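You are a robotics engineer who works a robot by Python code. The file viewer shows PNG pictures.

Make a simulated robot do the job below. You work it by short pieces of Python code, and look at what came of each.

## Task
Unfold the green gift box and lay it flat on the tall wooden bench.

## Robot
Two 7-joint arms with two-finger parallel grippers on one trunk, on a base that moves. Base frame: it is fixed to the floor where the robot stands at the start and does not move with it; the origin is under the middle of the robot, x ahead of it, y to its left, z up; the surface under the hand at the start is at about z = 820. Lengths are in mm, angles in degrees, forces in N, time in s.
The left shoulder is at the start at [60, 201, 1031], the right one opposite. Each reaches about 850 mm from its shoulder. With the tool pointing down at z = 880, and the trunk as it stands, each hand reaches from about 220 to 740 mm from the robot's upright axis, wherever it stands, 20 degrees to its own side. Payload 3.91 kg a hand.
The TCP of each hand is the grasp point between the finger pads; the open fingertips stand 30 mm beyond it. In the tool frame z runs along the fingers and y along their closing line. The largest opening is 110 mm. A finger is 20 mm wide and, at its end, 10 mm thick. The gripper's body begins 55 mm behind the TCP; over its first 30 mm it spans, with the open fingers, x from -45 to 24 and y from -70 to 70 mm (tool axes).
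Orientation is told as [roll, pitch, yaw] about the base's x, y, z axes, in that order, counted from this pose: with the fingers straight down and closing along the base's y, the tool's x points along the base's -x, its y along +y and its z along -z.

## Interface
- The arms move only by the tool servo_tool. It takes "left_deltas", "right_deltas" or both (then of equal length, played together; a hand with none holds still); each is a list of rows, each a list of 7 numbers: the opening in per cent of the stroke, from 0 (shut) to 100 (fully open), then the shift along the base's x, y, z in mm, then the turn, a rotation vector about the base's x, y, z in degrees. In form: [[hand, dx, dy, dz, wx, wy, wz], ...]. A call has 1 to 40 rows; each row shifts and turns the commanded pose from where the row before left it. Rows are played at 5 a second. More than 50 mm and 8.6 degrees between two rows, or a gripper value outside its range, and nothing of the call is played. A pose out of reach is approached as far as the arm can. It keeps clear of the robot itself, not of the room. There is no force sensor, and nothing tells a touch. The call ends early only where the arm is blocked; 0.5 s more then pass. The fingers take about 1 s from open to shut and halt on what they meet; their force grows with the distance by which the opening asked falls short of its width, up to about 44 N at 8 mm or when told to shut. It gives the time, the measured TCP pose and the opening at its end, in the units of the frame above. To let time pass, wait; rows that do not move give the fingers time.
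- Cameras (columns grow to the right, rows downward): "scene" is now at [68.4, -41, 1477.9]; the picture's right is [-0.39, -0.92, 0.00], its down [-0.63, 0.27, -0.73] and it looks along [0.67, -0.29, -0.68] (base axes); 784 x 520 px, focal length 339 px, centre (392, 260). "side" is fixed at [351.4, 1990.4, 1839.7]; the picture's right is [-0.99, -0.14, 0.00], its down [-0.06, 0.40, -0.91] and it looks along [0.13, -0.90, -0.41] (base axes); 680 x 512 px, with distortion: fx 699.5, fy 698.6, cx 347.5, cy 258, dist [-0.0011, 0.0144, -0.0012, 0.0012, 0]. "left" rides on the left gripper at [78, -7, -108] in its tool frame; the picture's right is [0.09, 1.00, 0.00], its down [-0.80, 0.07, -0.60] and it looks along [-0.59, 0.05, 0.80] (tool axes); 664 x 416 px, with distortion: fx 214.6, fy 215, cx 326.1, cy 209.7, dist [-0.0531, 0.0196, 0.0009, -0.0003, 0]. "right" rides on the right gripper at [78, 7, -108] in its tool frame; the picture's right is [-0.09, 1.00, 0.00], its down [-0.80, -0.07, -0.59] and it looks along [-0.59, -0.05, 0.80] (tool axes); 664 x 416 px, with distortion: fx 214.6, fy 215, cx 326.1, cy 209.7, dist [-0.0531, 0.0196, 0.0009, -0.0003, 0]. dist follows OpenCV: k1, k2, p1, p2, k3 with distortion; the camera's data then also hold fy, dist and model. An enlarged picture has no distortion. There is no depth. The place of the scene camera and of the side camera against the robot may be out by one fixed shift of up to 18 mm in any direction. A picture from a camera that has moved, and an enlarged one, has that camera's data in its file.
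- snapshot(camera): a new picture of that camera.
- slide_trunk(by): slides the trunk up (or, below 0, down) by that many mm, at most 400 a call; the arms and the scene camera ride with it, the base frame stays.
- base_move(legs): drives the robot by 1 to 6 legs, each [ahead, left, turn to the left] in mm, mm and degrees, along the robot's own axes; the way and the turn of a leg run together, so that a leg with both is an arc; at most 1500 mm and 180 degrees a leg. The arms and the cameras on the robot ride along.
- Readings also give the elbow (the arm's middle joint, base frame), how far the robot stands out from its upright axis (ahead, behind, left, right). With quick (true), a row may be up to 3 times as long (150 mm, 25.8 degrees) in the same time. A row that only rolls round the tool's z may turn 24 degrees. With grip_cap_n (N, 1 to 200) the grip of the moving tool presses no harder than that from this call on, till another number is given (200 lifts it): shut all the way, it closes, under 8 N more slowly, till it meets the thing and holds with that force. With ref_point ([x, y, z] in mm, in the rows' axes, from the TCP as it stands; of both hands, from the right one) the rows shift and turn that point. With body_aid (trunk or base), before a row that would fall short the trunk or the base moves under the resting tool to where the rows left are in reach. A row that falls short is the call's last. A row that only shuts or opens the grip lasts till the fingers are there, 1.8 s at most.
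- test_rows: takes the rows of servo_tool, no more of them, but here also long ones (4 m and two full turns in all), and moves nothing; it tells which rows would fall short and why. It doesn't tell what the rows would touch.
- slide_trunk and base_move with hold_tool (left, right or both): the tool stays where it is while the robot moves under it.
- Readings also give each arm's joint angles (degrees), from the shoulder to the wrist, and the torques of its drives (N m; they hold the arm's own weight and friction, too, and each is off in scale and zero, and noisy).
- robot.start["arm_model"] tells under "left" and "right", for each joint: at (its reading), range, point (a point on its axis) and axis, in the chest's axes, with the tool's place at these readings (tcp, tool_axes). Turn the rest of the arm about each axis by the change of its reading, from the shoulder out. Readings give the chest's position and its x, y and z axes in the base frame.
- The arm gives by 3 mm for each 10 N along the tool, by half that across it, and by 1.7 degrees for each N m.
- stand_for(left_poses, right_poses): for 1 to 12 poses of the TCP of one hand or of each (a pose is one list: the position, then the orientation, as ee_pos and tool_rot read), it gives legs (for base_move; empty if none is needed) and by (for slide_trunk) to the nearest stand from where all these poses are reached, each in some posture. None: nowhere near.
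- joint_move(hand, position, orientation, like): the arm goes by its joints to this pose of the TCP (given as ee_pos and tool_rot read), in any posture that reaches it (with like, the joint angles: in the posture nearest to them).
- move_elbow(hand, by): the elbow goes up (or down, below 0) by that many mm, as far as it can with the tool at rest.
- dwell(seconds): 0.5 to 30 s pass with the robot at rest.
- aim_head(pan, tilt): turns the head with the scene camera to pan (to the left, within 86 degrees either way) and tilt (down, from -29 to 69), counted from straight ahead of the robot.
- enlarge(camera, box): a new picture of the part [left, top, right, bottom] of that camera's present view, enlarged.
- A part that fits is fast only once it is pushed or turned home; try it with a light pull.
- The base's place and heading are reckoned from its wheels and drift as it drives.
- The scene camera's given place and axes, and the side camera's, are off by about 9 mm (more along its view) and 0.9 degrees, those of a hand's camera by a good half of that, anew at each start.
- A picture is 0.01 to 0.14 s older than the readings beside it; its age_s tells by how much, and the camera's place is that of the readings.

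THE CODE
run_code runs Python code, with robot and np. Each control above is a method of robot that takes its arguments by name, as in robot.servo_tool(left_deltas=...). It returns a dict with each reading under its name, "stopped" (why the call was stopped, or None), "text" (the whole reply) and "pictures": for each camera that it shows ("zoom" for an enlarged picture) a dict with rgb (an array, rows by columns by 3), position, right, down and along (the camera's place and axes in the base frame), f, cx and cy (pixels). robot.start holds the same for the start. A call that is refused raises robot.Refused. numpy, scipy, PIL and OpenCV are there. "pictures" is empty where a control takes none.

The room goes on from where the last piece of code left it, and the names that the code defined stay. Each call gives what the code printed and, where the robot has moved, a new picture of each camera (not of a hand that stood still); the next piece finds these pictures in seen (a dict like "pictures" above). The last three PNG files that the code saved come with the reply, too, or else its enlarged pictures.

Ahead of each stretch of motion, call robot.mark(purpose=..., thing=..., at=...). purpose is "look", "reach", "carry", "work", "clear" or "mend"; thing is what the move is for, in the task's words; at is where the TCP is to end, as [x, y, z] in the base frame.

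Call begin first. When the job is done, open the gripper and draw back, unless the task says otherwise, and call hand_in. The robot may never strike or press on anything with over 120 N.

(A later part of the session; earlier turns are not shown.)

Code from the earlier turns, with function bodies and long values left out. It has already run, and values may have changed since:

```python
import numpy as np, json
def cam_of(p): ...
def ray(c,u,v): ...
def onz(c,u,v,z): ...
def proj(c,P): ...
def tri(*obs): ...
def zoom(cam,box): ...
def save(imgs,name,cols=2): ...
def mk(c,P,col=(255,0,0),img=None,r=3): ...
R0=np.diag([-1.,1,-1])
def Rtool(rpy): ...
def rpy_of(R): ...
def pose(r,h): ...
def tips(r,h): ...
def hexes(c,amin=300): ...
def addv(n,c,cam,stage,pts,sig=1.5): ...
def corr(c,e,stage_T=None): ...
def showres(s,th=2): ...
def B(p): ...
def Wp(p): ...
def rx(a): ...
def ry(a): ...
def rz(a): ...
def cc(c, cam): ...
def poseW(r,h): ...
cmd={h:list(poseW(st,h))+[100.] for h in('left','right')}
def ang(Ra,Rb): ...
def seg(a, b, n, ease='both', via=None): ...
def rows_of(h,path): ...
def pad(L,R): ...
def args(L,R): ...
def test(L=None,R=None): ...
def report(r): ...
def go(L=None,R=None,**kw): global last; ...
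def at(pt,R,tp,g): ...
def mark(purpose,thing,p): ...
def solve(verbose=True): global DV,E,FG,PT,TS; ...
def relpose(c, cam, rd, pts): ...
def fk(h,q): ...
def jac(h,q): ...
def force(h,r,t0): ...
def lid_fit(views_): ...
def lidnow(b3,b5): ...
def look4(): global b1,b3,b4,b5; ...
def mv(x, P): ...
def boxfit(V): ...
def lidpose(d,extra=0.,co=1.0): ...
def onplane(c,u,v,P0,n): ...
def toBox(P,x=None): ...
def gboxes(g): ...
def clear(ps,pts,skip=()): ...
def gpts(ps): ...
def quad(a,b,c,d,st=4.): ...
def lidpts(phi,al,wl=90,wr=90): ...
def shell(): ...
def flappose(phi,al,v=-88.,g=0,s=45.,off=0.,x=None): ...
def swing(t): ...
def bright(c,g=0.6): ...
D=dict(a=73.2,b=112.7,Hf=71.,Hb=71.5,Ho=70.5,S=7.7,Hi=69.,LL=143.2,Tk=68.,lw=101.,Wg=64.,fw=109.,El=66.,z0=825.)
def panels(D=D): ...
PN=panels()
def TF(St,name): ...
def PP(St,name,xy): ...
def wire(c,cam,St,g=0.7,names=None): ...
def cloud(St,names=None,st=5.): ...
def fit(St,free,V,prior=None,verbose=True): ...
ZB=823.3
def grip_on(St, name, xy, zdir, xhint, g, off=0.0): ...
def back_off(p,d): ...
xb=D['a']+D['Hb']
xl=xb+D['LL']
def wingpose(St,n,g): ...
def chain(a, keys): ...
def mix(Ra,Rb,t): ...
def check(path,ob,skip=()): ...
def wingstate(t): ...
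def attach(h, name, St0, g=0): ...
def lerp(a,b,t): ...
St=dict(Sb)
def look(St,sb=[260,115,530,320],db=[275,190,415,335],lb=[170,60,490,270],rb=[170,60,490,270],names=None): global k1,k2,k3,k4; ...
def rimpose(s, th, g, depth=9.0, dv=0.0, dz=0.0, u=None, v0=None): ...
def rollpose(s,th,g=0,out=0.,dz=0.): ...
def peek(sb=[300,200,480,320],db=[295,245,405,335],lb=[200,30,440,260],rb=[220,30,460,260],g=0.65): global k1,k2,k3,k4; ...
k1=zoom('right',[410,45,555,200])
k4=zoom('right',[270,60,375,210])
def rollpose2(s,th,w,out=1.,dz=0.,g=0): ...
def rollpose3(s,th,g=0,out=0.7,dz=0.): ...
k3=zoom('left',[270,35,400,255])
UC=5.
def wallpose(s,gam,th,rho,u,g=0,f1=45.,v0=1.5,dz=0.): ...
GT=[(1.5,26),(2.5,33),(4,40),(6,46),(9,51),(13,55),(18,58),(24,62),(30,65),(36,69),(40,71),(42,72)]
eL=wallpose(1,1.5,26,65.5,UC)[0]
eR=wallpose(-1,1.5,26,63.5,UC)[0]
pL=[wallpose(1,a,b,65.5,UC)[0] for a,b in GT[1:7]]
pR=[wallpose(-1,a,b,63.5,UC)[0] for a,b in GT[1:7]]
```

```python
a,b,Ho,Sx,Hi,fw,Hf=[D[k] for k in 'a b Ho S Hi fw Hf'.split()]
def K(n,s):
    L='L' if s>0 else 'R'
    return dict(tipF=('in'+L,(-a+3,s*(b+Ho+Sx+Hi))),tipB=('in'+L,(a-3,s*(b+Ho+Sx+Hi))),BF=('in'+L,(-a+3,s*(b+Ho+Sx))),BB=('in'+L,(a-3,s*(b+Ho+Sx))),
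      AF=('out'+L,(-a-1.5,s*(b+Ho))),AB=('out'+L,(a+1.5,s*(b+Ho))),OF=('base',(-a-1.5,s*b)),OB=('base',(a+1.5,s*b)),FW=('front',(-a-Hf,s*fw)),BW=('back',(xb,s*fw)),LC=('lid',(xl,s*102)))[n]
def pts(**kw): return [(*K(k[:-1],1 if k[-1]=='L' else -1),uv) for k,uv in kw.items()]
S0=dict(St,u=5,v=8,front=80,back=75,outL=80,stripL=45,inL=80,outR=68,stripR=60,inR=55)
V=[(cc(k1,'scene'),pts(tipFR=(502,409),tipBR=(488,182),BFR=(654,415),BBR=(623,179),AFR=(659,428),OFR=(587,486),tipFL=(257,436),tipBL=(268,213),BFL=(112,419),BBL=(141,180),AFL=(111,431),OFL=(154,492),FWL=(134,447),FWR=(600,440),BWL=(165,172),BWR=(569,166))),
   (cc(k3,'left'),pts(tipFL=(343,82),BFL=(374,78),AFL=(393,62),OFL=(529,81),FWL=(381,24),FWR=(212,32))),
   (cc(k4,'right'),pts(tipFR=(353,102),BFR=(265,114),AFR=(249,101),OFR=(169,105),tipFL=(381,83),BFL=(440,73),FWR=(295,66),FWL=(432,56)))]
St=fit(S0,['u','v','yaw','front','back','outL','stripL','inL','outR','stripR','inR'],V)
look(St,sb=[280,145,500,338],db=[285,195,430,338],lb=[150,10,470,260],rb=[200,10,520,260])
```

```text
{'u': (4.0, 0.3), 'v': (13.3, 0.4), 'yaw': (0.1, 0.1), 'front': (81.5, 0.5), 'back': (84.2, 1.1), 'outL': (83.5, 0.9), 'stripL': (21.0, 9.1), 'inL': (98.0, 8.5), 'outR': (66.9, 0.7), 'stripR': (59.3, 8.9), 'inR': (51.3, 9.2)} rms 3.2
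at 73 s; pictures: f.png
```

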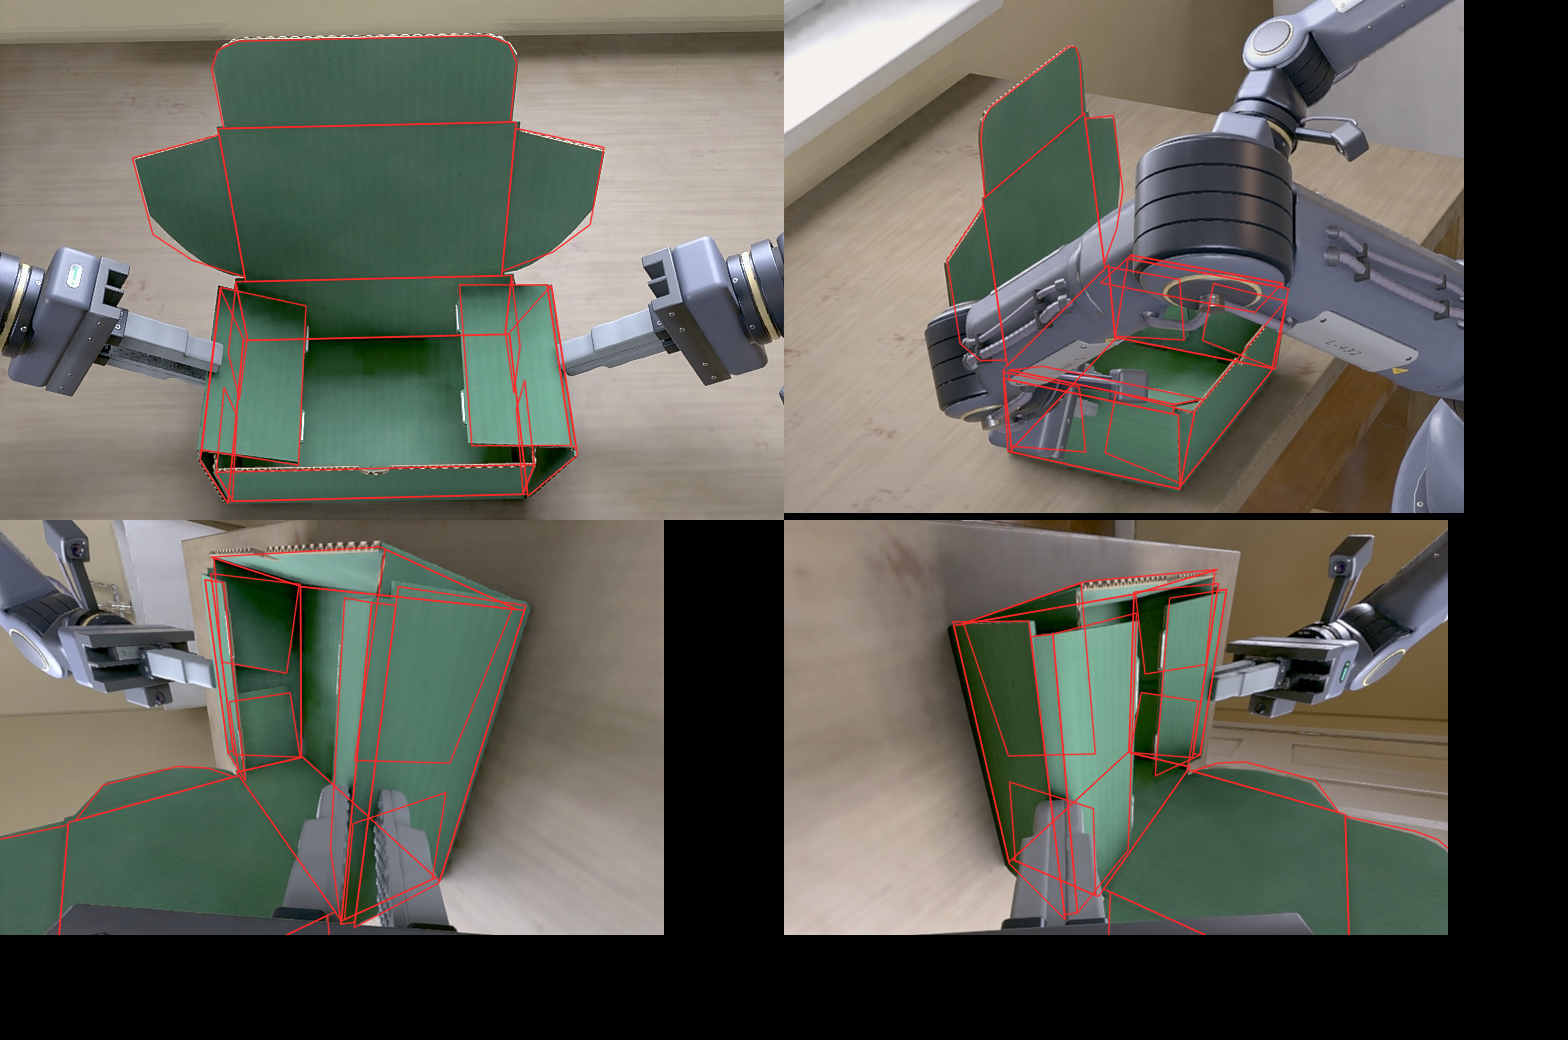

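```python
def ride(s,gam,f1):
    # fold of the inner crease when the inner wall lies on the ears
    G=np.radians(gam);A=np.array([112.7,825.])+70.5*np.array([np.sin(G),np.cos(G)])
    Bb=A+7.7*np.array([np.sin(G-np.radians(f1)),np.cos(G-np.radians(f1))])
    dE=np.array([108.,895.])-Bb;psi=np.arctan2(-dE[0],-dE[1])%(2*np.pi)+np.arcsin(1.5/np.linalg.norm(dE))
    return 180-(np.degrees(psi)-gam)-f1
def pushpose(s,gam,th,f1,g=27,into=1.8,d=8.):
    L='L' if s>0 else 'R'
    S_=dict(St,**{'out'+L:90-gam,'strip'+L:f1,'in'+L:ride(s,gam,f1)})
    q=PP(S_,'in'+L,(0,s*(b+Ho+Sx+d),-1.5+into))
    return at(q,rx(-s*th)@R0,[0,-s*g*1.102/2,28],g),S_
print(ride(1,6.5,25),ride(-1,23,58))
pL=[pushpose(1,ga,th,f,into=i)[0] for ga,th,f,i in[(8,58,25,-1),(13,58,26,0),(19,59,27,.8),(25,60,28,1.5),(32,62,29,1.8),(39,64,30,1.8),(44,65,30,1.8),(46,66,30,1.8)]]
pR=[pushpose(-1,ga,th,f,into=i)[0] for ga,th,f,i in[(25,58,58,-7),(23.5,58,58,-3),(23,59,58,.8),(25.5,60,58,1.5),(32,62,58,1.8),(39,64,58,1.8),(44,65,58,1.8),(46,66,58,1.8)]]
print(cmd['left'][0],[p[0] for p in pL]);print(cmd['right'][0],[p[0] for p in pR])
print(min(gpts(p)[:,2].min() for p in pL+pR))
Sp=dict(St,outL=53,stripL=30,inL=ride(1,37,30),outR=53,stripR=58,inR=ride(-1,37,58))
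def frontgrip(S_,s,name,r,g,over=26.):
    return grip_on(S_,name+('L' if s>0 else 'R'),(-a+3+over-28,s*r),(1,0),(0,s),g)
def sym(S_,o,f1,f2,**k): return dict(S_,outL=o,outR=o,stripL=f1,stripR=f1,inL=f2,inR=f2,**k)
def dry(h,poses,du=0,dzz=0):
    P=[[p[0]+[du,0,dzz],p[1],p[2]] for p in poses]
    t=robot.test_rows(**{h+'_deltas':rows_of(h,P)})['text'];print(h,du,t)
for du in(130,170):
  for h,s in(('left',1),('right',-1)):
    r_=b+Ho+Sx+20
    P=[frontgrip(Sp,s,'in',r_,20)]+[frontgrip(sym(Sp,o,f,f),s,'in',r_,0) for o,f in[(60,30),(70,0),(75,-28),(60,0)]]+[frontgrip(sym(Sp,o,0,0,dz=z),s,'in',b+Ho+4,0) for o,z in[(30,10),(0,40),(-28,80),(0,0)]]
    dry(h,P,du)
```

```text
100.33619891051876 54.3885200518897
[  5.  155.7 908. ] [array([  3.7, 156.9, 903.4]), array([  3.7, 163.7, 903. ]), array([  3.7, 171.6, 900.8]), array([  3.7, 179.1, 897.7]), array([  3.7, 187.5, 892.9]), array([  3.6, 195.4, 887.4]), array([  3.6, 200.7, 883.1]), array([  3.6, 202.7, 880.9])]
[   5.  -151.5  907. ] [array([   4.3, -148.9,  906.4]), array([   4.3, -146.8,  902.9]), array([   4.3, -146.2,  898.7]), array([   4.3, -149.3,  896.6]), array([   4.3, -157.1,  892.4]), array([   4.3, -165. ,  887.3]), array([   4.4, -170.3,  883.2]), array([   4.4, -172.3,  881.2])]
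839.3455615887441
left 130 left hand would fall short: row 8, 9 (row 8: joint 2, 7 at its end (1 is at the shoulder); short by 5.0 mm and 13.0 degrees; another posture of the arm reaches the last pose; with body_aid the robot looks for a place from which the rows are in reach)
right 130 right hand would fall short: row 8, 9 (row 8: joint 2, 7 at its end (1 is at the shoulder); short by 5.0 mm and 15.0 degrees; another posture of the arm reaches the last pose; with body_aid the robot looks for a place from which the rows are in reach)
left 170 left hand would fall short: row 8, 9 (row 8: joint 2, 7 at its end (1 is at the shoulder); short by 5.0 mm and 13.0 degrees; another posture of the arm reaches the last pose; with body_aid the robot looks for a place from which the rows are in reach)
right 170 right hand would fall short: row 8, 9 (row 8: joint 2, 7 at its end (1 is at the shoulder); short by 5.0 mm and 15.0 degrees; another posture of the arm reaches the last pose; with body_aid the robot looks for a place from which the rows are in reach)
at 73 s; pictures: scene, side
```

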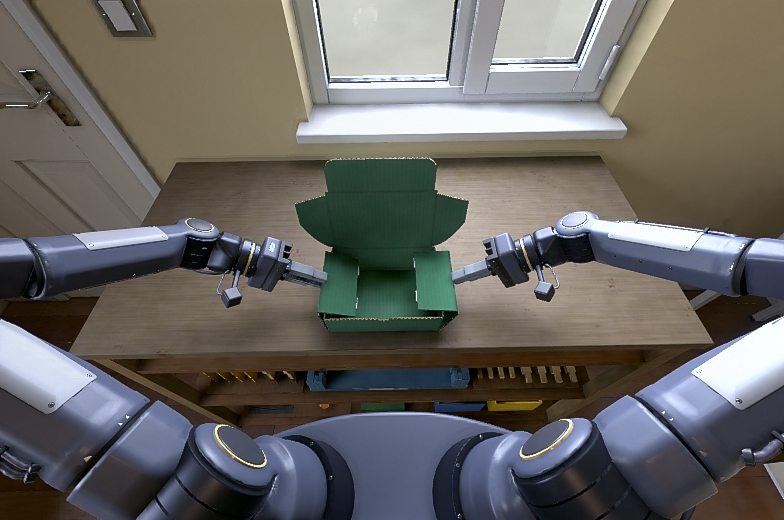

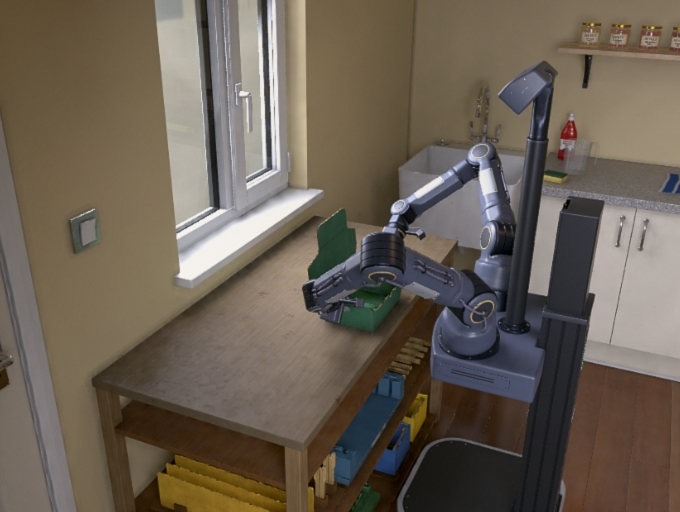

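```python
def frontgrip(S_,s,name,r,g,over=26.):
    return grip_on(S_,name+('L' if s>0 else 'R'),(-a+3+over-28,s*r),(1,0),(0,-s),g)
for du in(0,100,150):
  for h,s in(('left',1),('right',-1)):
    r_=b+Ho+Sx+20
    P=[[np.array([-90,s*200,960.]),ry(-70)@R0,20],frontgrip(Sp,s,'in',r_,20,over=-20),frontgrip(Sp,s,'in',r_,20)]+[frontgrip(sym(Sp,o,f,f),s,'in',r_,0) for o,f in[(60,30),(70,0),(75,-28),(60,0)]]+[frontgrip(sym(Sp,o,0,0,dz=z),s,'in',b+Ho+4,0) for o,z in[(30,10),(0,40),(-28,80),(0,0)]]
    dry(h,P,du)
```

```text
left 0 left hand would fall short: row 1, 2, 3, 4, 5, 6, 7, 8, 9, 10, 11 (row 1: joint 4 at its end (1 is at the shoulder); short by 40.0 mm and 29.0 degrees; the last pose is in reach with the trunk moved by 100.0 mm; with body_aid the robot looks for a place from which the rows are in reach)
right 0 right hand would fall short: row 1, 2, 3, 4, 5, 6, 7, 8, 9, 10, 11 (row 1: joint 4 at its end (1 is at the shoulder); short by 39.0 mm and 29.0 degrees; the last pose is in reach with the trunk moved by 100.0 mm; with body_aid the robot looks for a place from which the rows are in reach)
left 100 left hand would fall short: row 2 (row 2: the arm would meet the robot's body; short by 7.0 mm and 7.0 degrees; another posture of the arm reaches the last pose; with body_aid the robot looks for a place from which the rows are in reach)
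right 100 right hand would fall short: row 2 (row 2: the arm would meet the robot's body; short by 8.0 mm and 6.0 degrees; another posture of the arm reaches the last pose; with body_aid the robot looks for a place from which the rows are in reach)
left 150 every row is in reach
right 150 every row is in reach
at 73 s; pictures: scene, side
```

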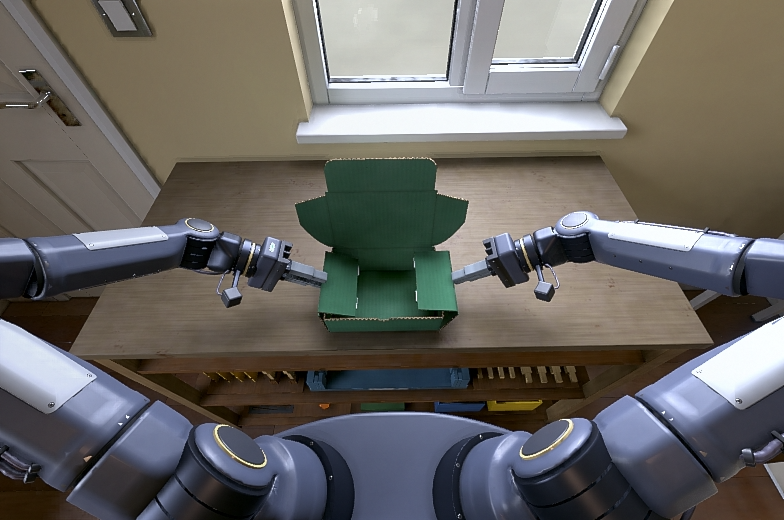

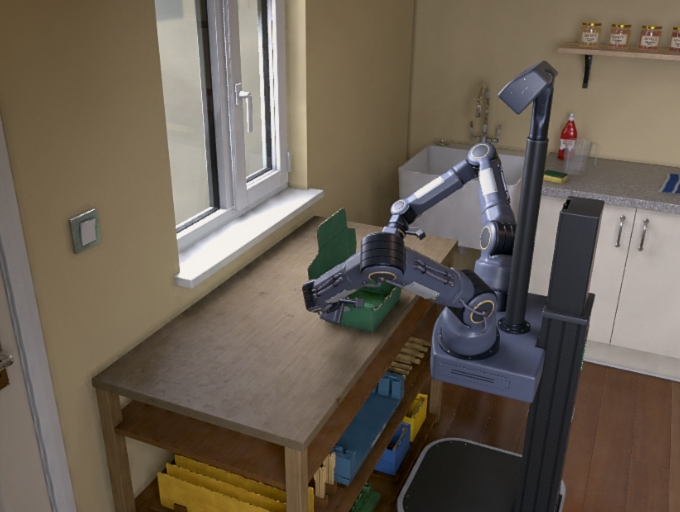

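```python
pL=[[cmd['left'][0],cmd['left'][1],27]]+[pushpose(1,ga,th,f,into=i)[0] for ga,th,f,i in[(10,58,25,-4),(15,58,26,-1.5),(20,59,27,.5),(25.5,60,28,1.5),(32,62,29,1.8),(39,64,30,1.8),(44,65,30,1.8),(46,66,30,1.8)]]
pR=[[cmd['right'][0],cmd['right'][1],27]]+pR
mark('work','green gift box: both side walls',pR[-1][0])
r=go(pL,pR)
St=dict(St,outL=44,stripL=30,inL=ride(1,46,30),outR=44,stripR=58,inR=ride(-1,46,58))
look(St,sb=[280,145,500,338],db=[285,195,430,338],lb=[150,10,470,260],rb=[200,10,520,260])
```

```text
t 75.7 stopped None
left W [  2.5 203.8 881.4] meas-cmd [-1.1  1.1  0.5] rot [-0.3 -0.4 -0. ] grip 30.0 
   q [58.4, 48.1, 39.4, 102.9, 15.6, 58.4, -35.1] tau [-3.37, -14.88, 4.66, -0.3, 0.47, 0.52, -0.04] elbow [-218.1  477.6 1168.9]
right W [   4.7 -174.8  885.1] meas-cmd [ 0.3 -2.5  3.9] rot [ 0.8 -0.1 -0.2] grip 30.7 
   q [60.7, 53.6, 49.1, 105.0, 7.2, 52.7, -25.3] tau [-3.5, -11.01, 2.54, 0.46, -0.65, -0.63, -0.04] elbow [-220.7 -497.4 1141.1]
["left joints allow a turn about the tool's z of: [200.0, -240.0]", "right joints allow a turn about the tool's z of: [230.0, -200.0]"]
at 76 s; pictures: scene, right, left, side, f.png
```

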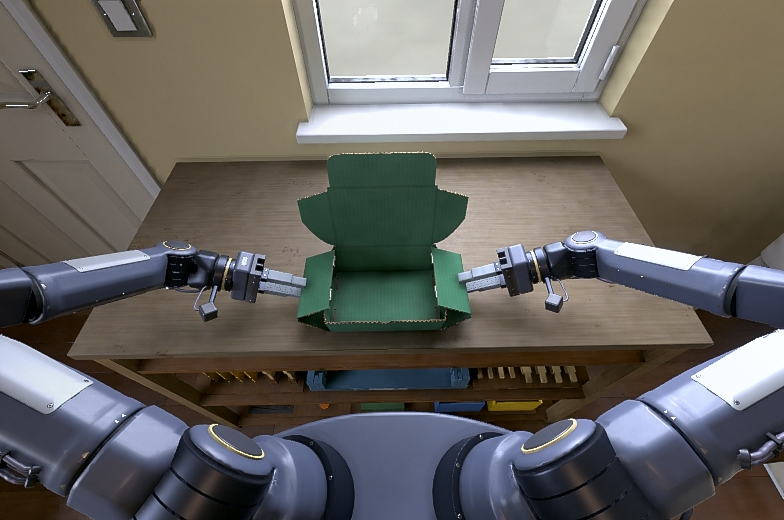

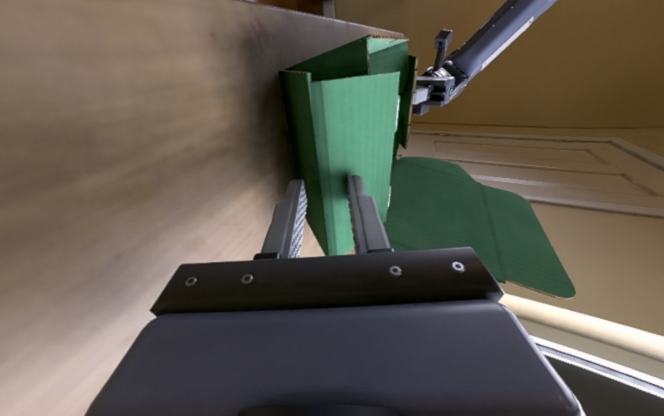

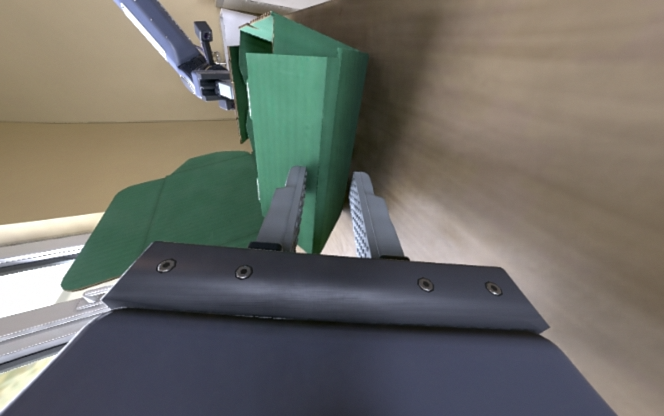

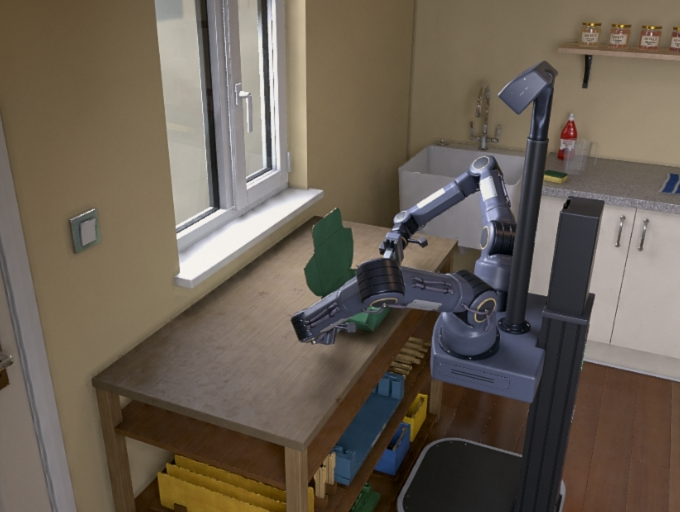

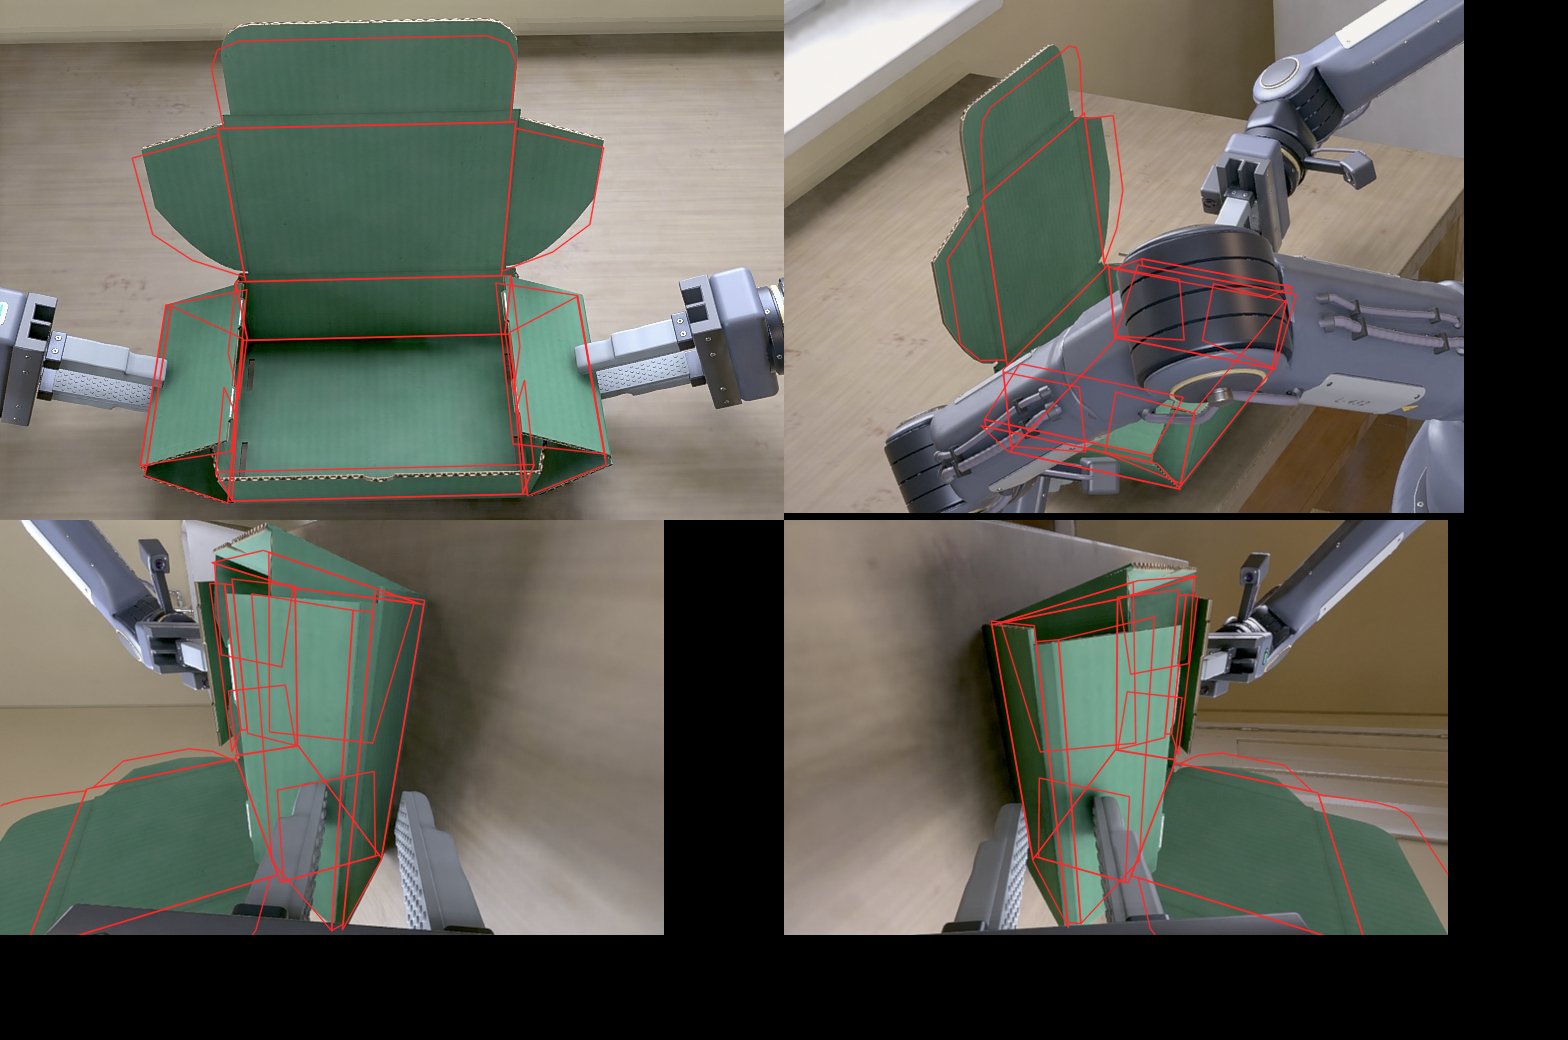

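```python
St.update(front=76,back=80,v=12.5)
ob=cloud(St)
def clr(h,s):
    c=cmd[h];e=[c[0]+[-10,s*32,48],rx(s*24)@c[1],24]
    return seg(c,e,4,via=[c[0]+[0,s*12,22]])
pL,pR=clr('left',1),clr('right',-1)
check(pL,ob);check(pR,ob)
print([clear([p[0]-[d,0,0],p[1],p[2]],ob) for p in(pL[-1],pR[-1]) for d in(0,60,120)])
mark('clear','green gift box: both side walls',pR[-1][0])
r=go(pL,pR)
pre=dict(last)
mark('reach','green gift box: inner side walls',cmd['right'][0]-[165,0,0])
r=robot.base_move(legs=[[-165,0,0]]);last=r
for h in('left','right'):
    (p0_,R0_),(p1_,R1_)=poseW(pre,h),poseW(r,h);cmd[h]=[cmd[h][0]+p1_-p0_,R1_@R0_.T@cmd[h][1],cmd[h][2]]
report(r);print(r['robot x, y, heading'],pre['robot x, y, heading'])
```

```text
[(6.5, 'tip-'), (18.2, 'tip-'), (32.9, 'tip-'), (44.3, 'tip-')] zmin 855
[(6.4, 'tip+'), (17.8, 'tip+'), (32.1, 'tip+'), (43.4, 'tip+')] zmin 855
[(44.3, 'tip-'), (44.4, 'tip-'), (66.7, 'tip-'), (43.4, 'tip+'), (43.3, 'tip+'), (66.0, 'tip+')]
t 77.2 stopped None
left W [ -6.3 234.3 929.7] meas-cmd [ 0.  -0.4  0.8] rot [-0.1 -0.3  0.1] grip 26.4 
   q [50.5, 26.8, 35.2, 107.4, 7.2, 56.6, -21.6] tau [-3.39, -12.2, 3.61, -3.32, 0.58, 0.33, -0.03] elbow [-253.   415.2 1270.7]
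right W [  -5.7 -205.   929.9] meas-cmd [-0.1 -0.7  0.7] rot [-0.1  0.  -0.2] grip 26.4 
   q [53.0, 30.9, 45.6, 109.2, -0.1, 52.6, -11.0] tau [-2.99, -11.38, 4.08, -3.04, 0.7, 0.16, -0.03] elbow [-249.6 -432.7 1254.6]
["left joints allow a turn about the tool's z of: [210.0, -210.0]", "right joints allow a turn about the tool's z of: [210.0, -220.0]"]
t 79.0 stopped None
left W [-175.3  233.6  929.2] meas-cmd [ 0.  -0.4  0.8] rot [-0.1 -0.3  0.1] grip 26.4 
   q [50.5, 26.9, 35.2, 107.4, 7.2, 56.5, -21.6] tau [-3.12, -13.12, 3.86, -3.1, 0.62, 0.24, -0.05] elbow [-424.4  414.9 1273.4]
right W [-177.8 -203.8  928.7] meas-cmd [-0.1 -0.7  0.7] rot [-0.1  0.  -0.2] grip 26.4 
   q [53.0, 31.0, 45.6, 109.2, -0.1, 52.6, -11.0] tau [-3.24, -12.0, 3.88, -3.24, 0.64, 0.11, -0.02] elbow [-425.6 -428.6 1255. ]
[-11.6, 288.2, -16.3] [152.8, 242.7, -15.9]
at 79 s; pictures: scene, right, left, side
```

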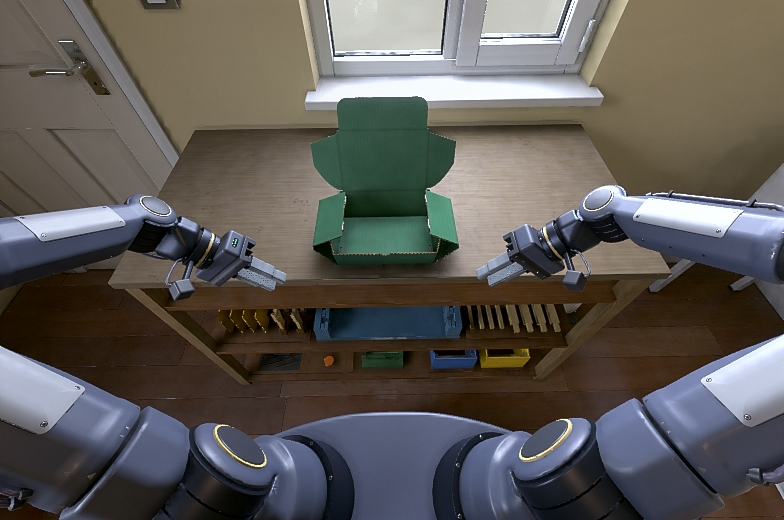

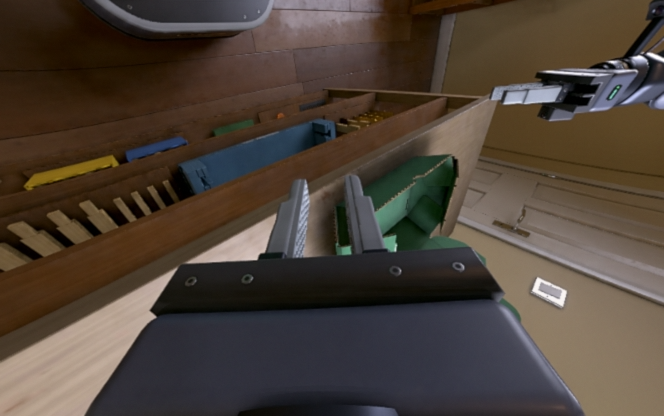

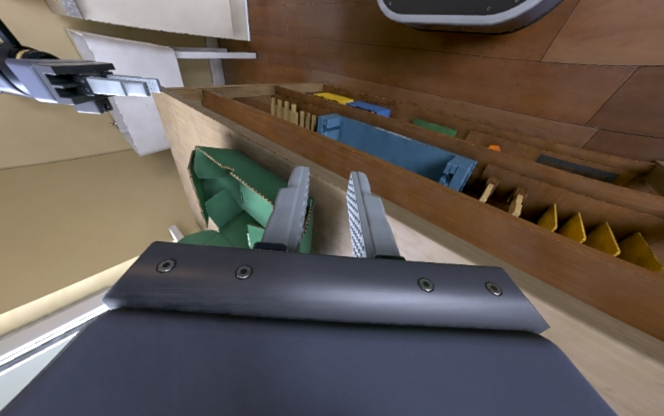

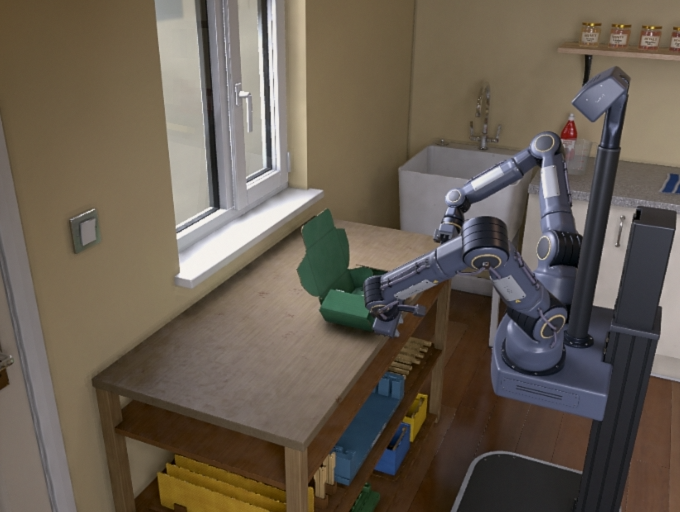

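```python
k1=zoom('scene',[305,180,467,275]);k2=zoom('side',[285,200,410,335]);k3=zoom('left',[175,130,325,255]);k4=zoom('right',[325,140,475,260])
save([wire(k1,'scene',St),wire(k2,'side',St),wire(k3,'left',St),wire(k4,'right',St)],'f.png')
k5=zoom('scene',[305,205,385,272]);k6=zoom('scene',[390,200,470,272])
save([bright(k5,.6),bright(k6,.6),bright(k1,.6),bright(k2,.6)],'g.png')
```

```text
at 79 s; pictures: f.png, g.png
```

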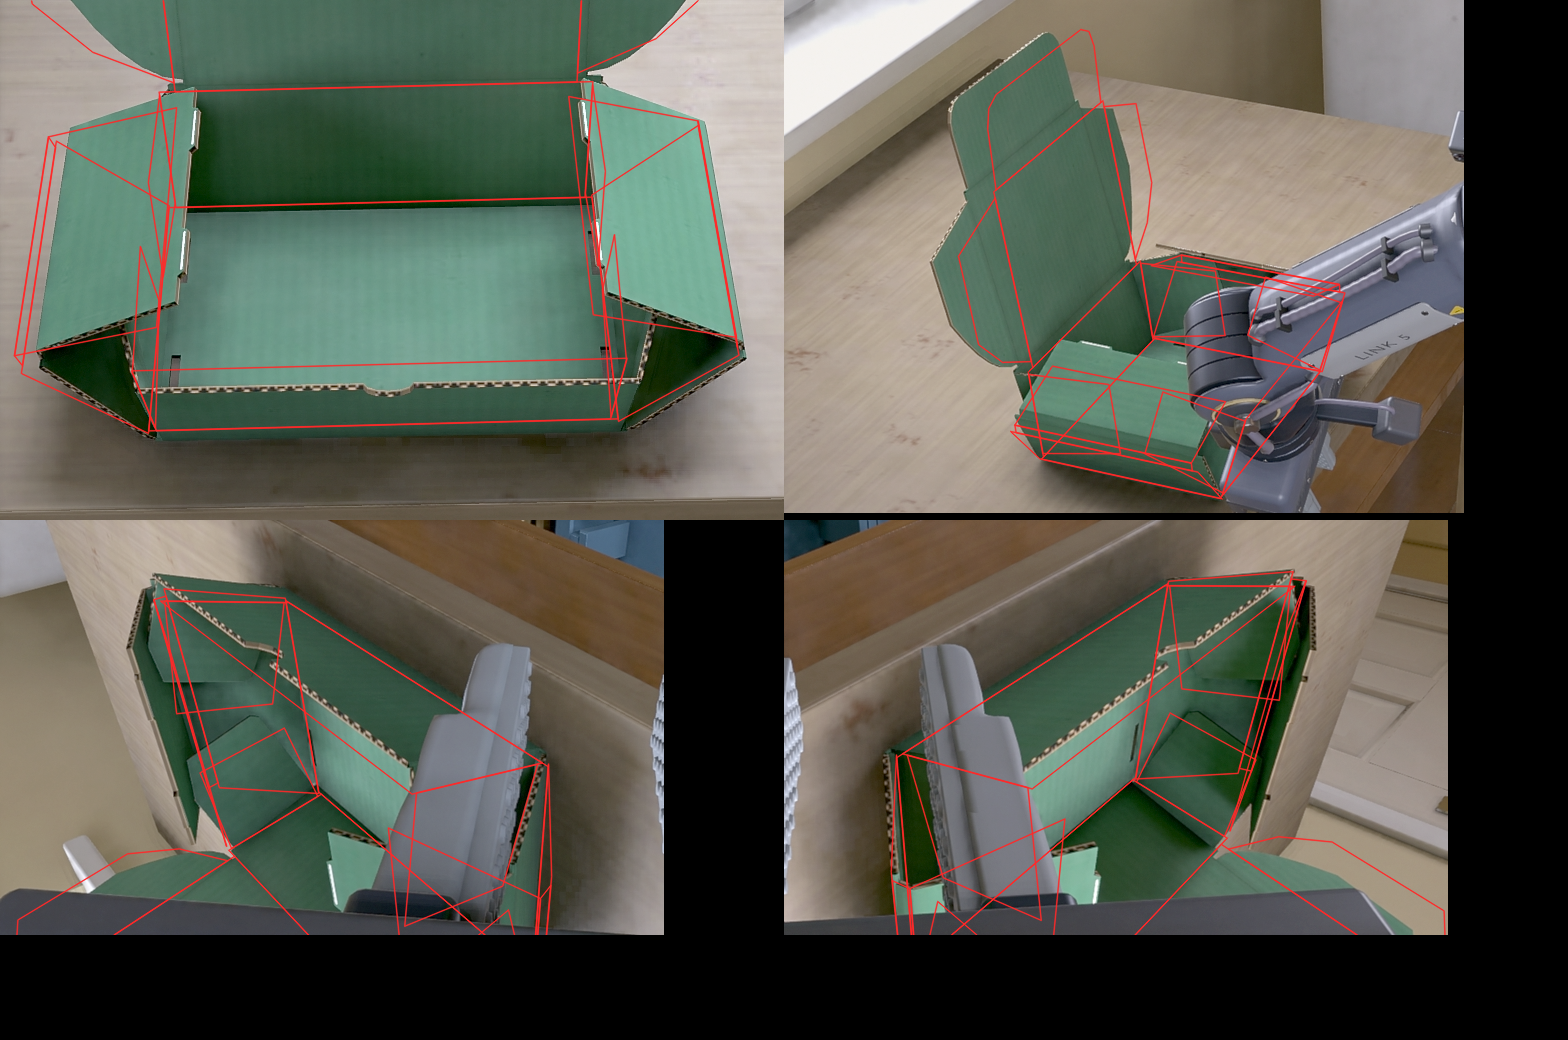

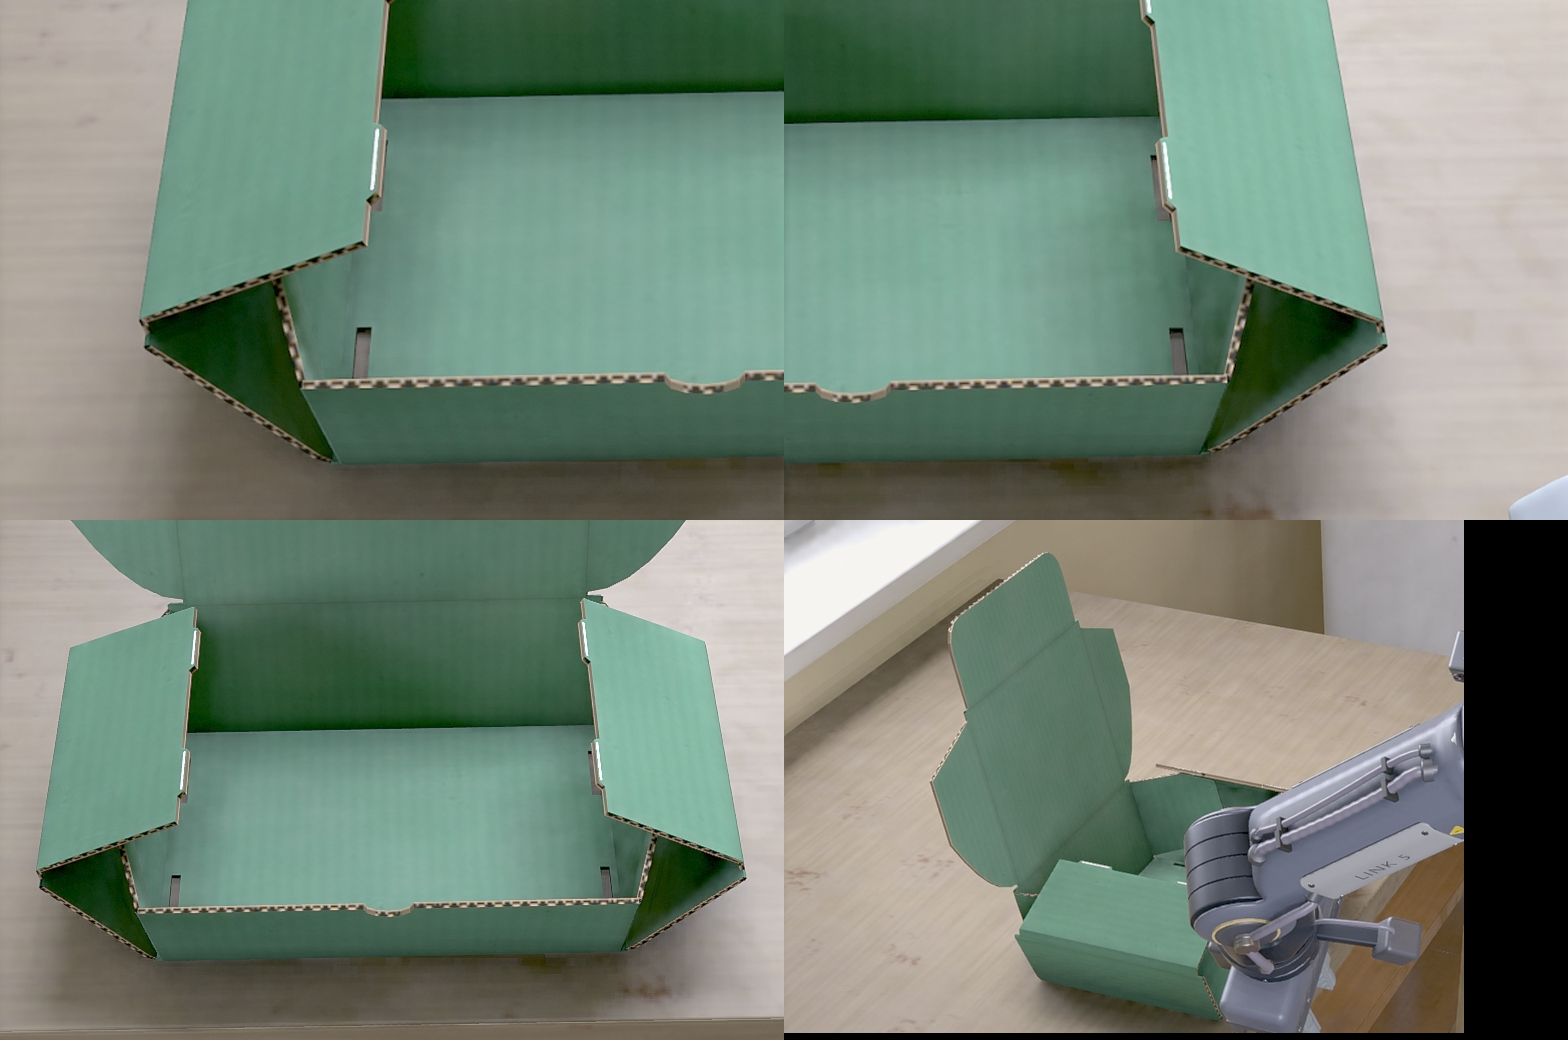

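```python
V=[(cc(k1,'scene'),pts(tipFL=(177,303),tipBL=(195,88),BFL=(39,350),BBL=(71,128),AFL=(41,366),OFL=(155,437),FWL=(137,390),FWR=(640,380),tipFR=(608,293),tipBR=(583,79),BFR=(742,345),BBR=(705,121),AFR=(744,359),OFR=(625,428),BWL=(168,81),BWR=(603,76))),
   (cc(k3,'left'),pts(FWR=(153,54),OFR=(283,68),OFL=(540,230),tipFR=(142,70),tipBR=(196,323),tipFL=(329,310))),
   (cc(k4,'right'),pts(FWL=(509,51),OFL=(386,59),tipFL=(529,69),tipBL=(497,324),OFR=(103,231),tipFR=(313,323),AFR=(111,360)))]
St=fit(St,['u','v','yaw','front','back','outL','stripL','inL','outR','stripR','inR'],V)
St.update(fearL=77,fearR=77,bearL=77,bearR=77)
def toblank(c,St,name,uv):
    R,t=TF(St,name);P=onplane(c,*uv,PP(St,name,PN[name][3][0]),R[:,2]);return (R.T@(P-t))[:2]
c3,c4=cc(k3,'left'),cc(k4,'right')
print('bearR',[toblank(c3,St,'bearR',uv)-[a,-fw] for uv in[(253,196),(202,230),(190,270),(232,328),(316,270),(283,215)]])
print('bearL',[toblank(c4,St,'bearL',uv)-[a,fw] for uv in[(416,192),(464,236),(471,270),(437,322),(353,256),(398,195)]])
print('fearR',[toblank(c3,St,'fearR',uv)-[-a,-fw] for uv in[(163,163),(149,125),(262,160)]])
k7=zoom('scene',[290,90,480,275])
St=fit(St,['lid','tuck'],[(cc(k7,'scene'),[])],prior={'lid':1,'tuck':1},verbose=False)
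save([wire(k1,'scene',St),wire(k7,'scene',St),wire(k3,'left',St),wire(k4,'right',St)],'f.png')
print(onz(cc(k1,'scene'),5,512,ZB),onz(cc(k1,'scene'),780,498,ZB))
```

```text
{'u': (0.1, 0.4), 'v': (7.9, 0.4), 'yaw': (-0.2, 0.1), 'front': (70.5, 0.5), 'back': (69.6, 2.0), 'outL': (52.9, 1.2), 'stripL': (29.9, 11.2), 'inL': (73.3, 10.7), 'outR': (47.7, 0.5), 'stripR': (51.8, 6.1), 'inR': (54.0, 6.3)} rms 10.3
bearR [array([  3.9, -69.8]), array([ 41.5, -71.1]), array([ 63.1, -54.3]), array([69.6, -2.8]), array([2.1, 2.5]), array([ -3.7, -46.7])]
bearL [array([ 8.2, 70.3]), array([46.9, 65.9]), array([63.4, 50.8]), array([70.8,  7.1]), array([2.9, 5.8]), array([ 0.7, 61.5])]
fearR [array([-55.1, -67.1]), array([-66.8, -41.6]), array([  3.6, -63.8])]
[-113.1  188.4  823.3] [-115.7 -171.7  823.3]
at 79 s; pictures: f.png
```

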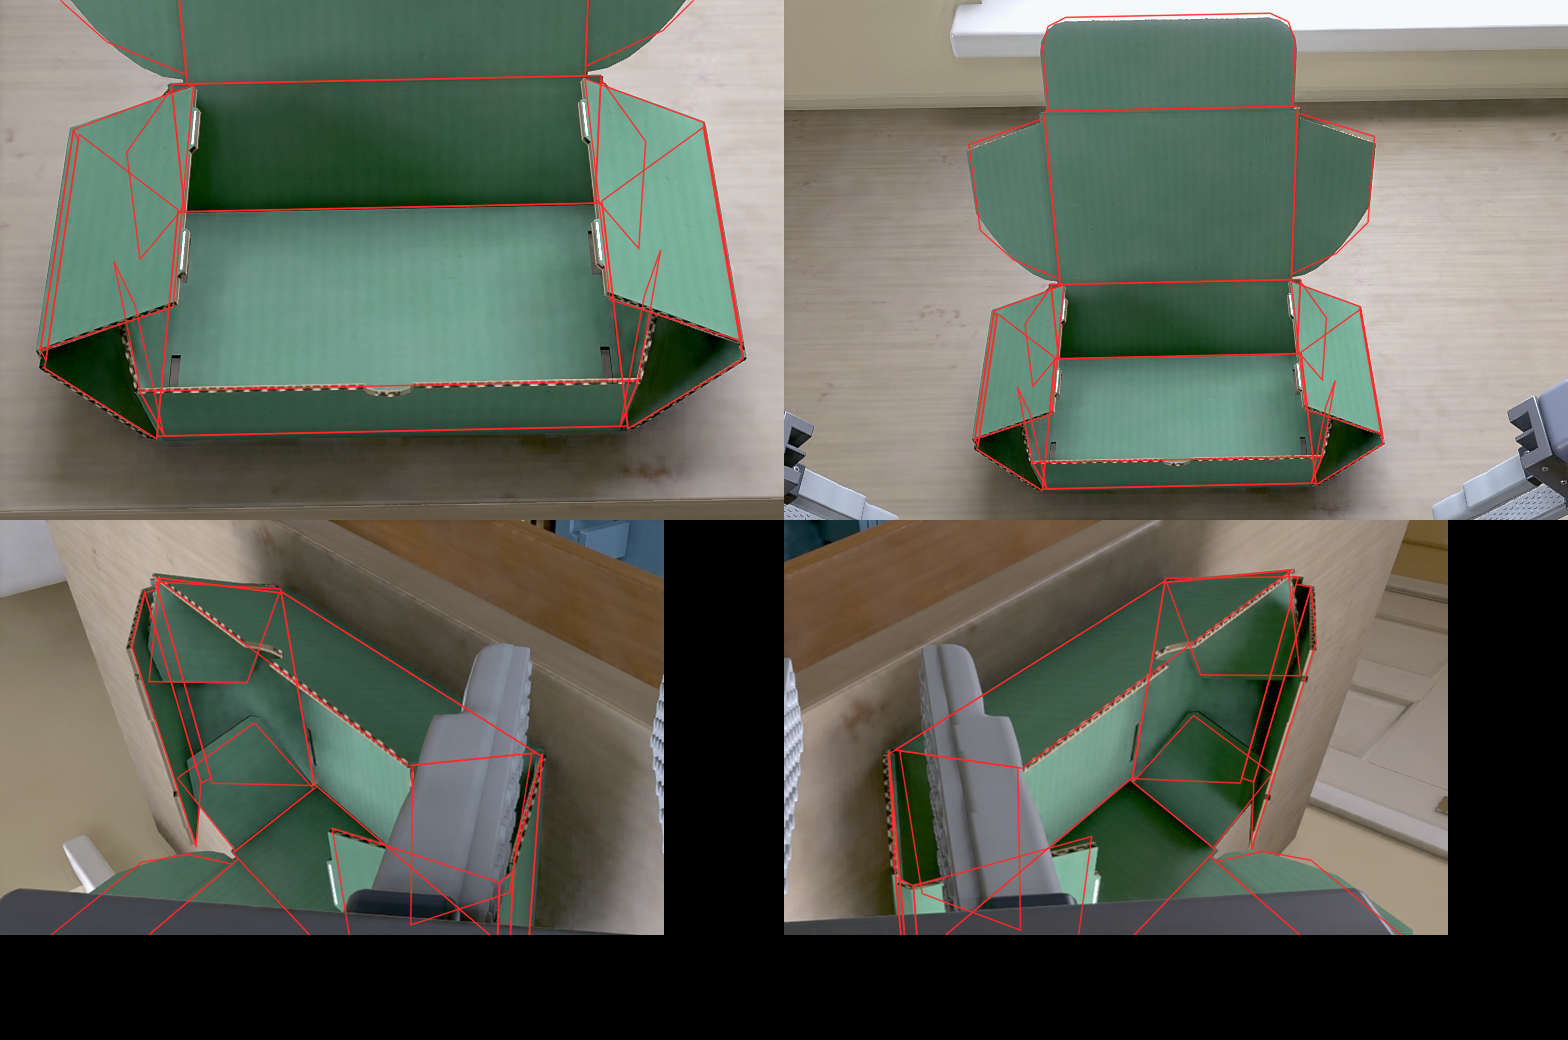

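```python
for n,s in(('L',1),('R',-1)):
    for nm_,sg in(('fear',-1),('bear',1)):
        p=PN[nm_+n];PN[nm_+n]=(p[0],p[1],p[2],[(sg*(a+x),s*(fw+y)) for x,y in[(3,0),(69,0),(65,51),(44,68),(3,68)]])
    p=PN['wing'+n];PN['wing'+n]=(p[0],p[1],p[2],[(xb+5,s*101),(xl-5,s*101),(xl-25,s*164),(xb+58,s*164),(xb+30,s*146),(xb+12,s*124)])
V[2]=(V[2][0],[p for p in V[2][1] if p[2]!=(529,69)])
St=fit(St,['u','v','yaw','front','back','outL','stripL','inL','outR','stripR','inR'],V)
rB=b+Ho+Sx
for s,n in((1,'L'),(-1,'R')):
    ob=cloud(St,['out'+n,'strip'+n,'fear'+n,'front'],3.)
    print(n,[(r_,clear(frontgrip(St,s,'in',rB+r_,15),ob)) for r_ in(18,22,25,28,31,34)])
```

```text
{'u': (0.2, 0.4), 'v': (7.9, 0.4), 'yaw': (-0.2, 0.1), 'front': (70.5, 0.5), 'back': (69.6, 2.0), 'outL': (53.0, 1.1), 'stripL': (30.6, 11.4), 'inL': (71.8, 10.9), 'outR': (47.7, 0.5), 'stripR': (51.9, 6.1), 'inR': (54.0, 6.3)} rms 8.1
L [(18, (3.1, 'tip-')), (22, (-0.3, 'tip-')), (25, (-2.2, 'tip-')), (28, (-3.9, 'tip-')), (31, (-4.6, 'tip-')), (34, (-5.6, 'mid-'))]
R [(18, (5.7, 'tip+')), (22, (2.3, 'tip+')), (25, (0.3, 'tip+')), (28, (-1.5, 'tip+')), (31, (-3.9, 'tip+')), (34, (-4.6, 'tip+'))]
at 79 s; pictures: none, as the robot has not moved
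```

```python
for s,n in((1,'L'),(-1,'R')):
    ob=cloud(St,['out'+n,'strip'+n,'fear'+n,'front'],2.5)
    print(n,[(r_,clear(frontgrip(St,s,'in',rB+r_,12,over=22),ob)[0]) for r_ in(12,14,15,16,17,18,20)])
def approach(h,s,r_):
    G=frontgrip(St,s,'in',rB+r_,12,over=22);c=cmd[h]
    Pq=back_off(G,52)
    mid=[np.array([-150,s*190+8,935.]),rx(s*10)@ry(-60)@R0,16]
    return chain(c,[(mid,10),(Pq,13)]),G
pL,GL=approach('left',1,16);pR,GR=approach('right',-1,17)
bench=quad([-114,-400,ZB],[-114,400,ZB],[0,400,ZB],[0,-400,ZB],6);bench=np.vstack([bench,quad([-114,-400,ZB],[-114,400,ZB],[-114,400,700],[-114,-400,700],6)])
ob=np.vstack([cloud(St),bench])
check(pL+[GL],ob);check(pR+[GR],ob);test(pL+[GL],pR+[GR])
```

```text
L [(12, 0.3), (14, 2.2), (15, 3.2), (16, 4.1), (17, 5.1), (18, 4.3), (20, 2.5)]
R [(12, 1.3), (14, 3.0), (15, 4.0), (16, 5.0), (17, 5.9), (18, 6.9), (20, 5.4)]
[(84.2, 'tip+'), (84.1, 'tip+'), (85.0, 'tip+'), (86.2, 'tip+'), (82.0, 'tip-'), (77.8, 'tip-'), (73.7, 'tip-'), (70.1, 'tip-'), (67.1, 'tip-'), (64.5, 'tip-'), (61.7, 'tip-'), (58.7, 'tip-'), (55.5, 'tip-'), (52.1, 'tip-'), (48.5, 'tip-'), (44.9, 'tip-'), (41.3, 'tip-'), (37.8, 'tip-'), (34.0, 'tip-'), (29.0, 'tip-'), (24.4, 'tip-'), (20.5, 'tip-'), (17.1, 'tip-'), (4.1, 'mid-')] zmin 822
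[(85.0, 'tip-'), (84.6, 'tip-'), (85.3, 'tip-'), (84.8, 'tip+'), (81.1, 'tip+'), (77.5, 'tip+'), (73.7, 'tip+'), (70.4, 'tip+'), (67.6, 'tip+'), (65.2, 'tip+'), (62.5, 'tip+'), (59.5, 'tip+'), (56.2, 'tip+'), (52.7, 'tip+'), (49.1, 'tip+'), (45.3, 'tip+'), (41.6, 'tip+'), (37.9, 'tip+'), (34.5, 'tip+'), (31.7, 'tip+'), (27.1, 'tip+'), (23.1, 'tip+'), (19.1, 'tip+'), (6.0, 'mid+')] zmin 819
left_deltas 24 max step 52.0 7.8
right_deltas 24 max step 52.0 7.8
every row is in reach
at 79 s; pictures: scene, side
```

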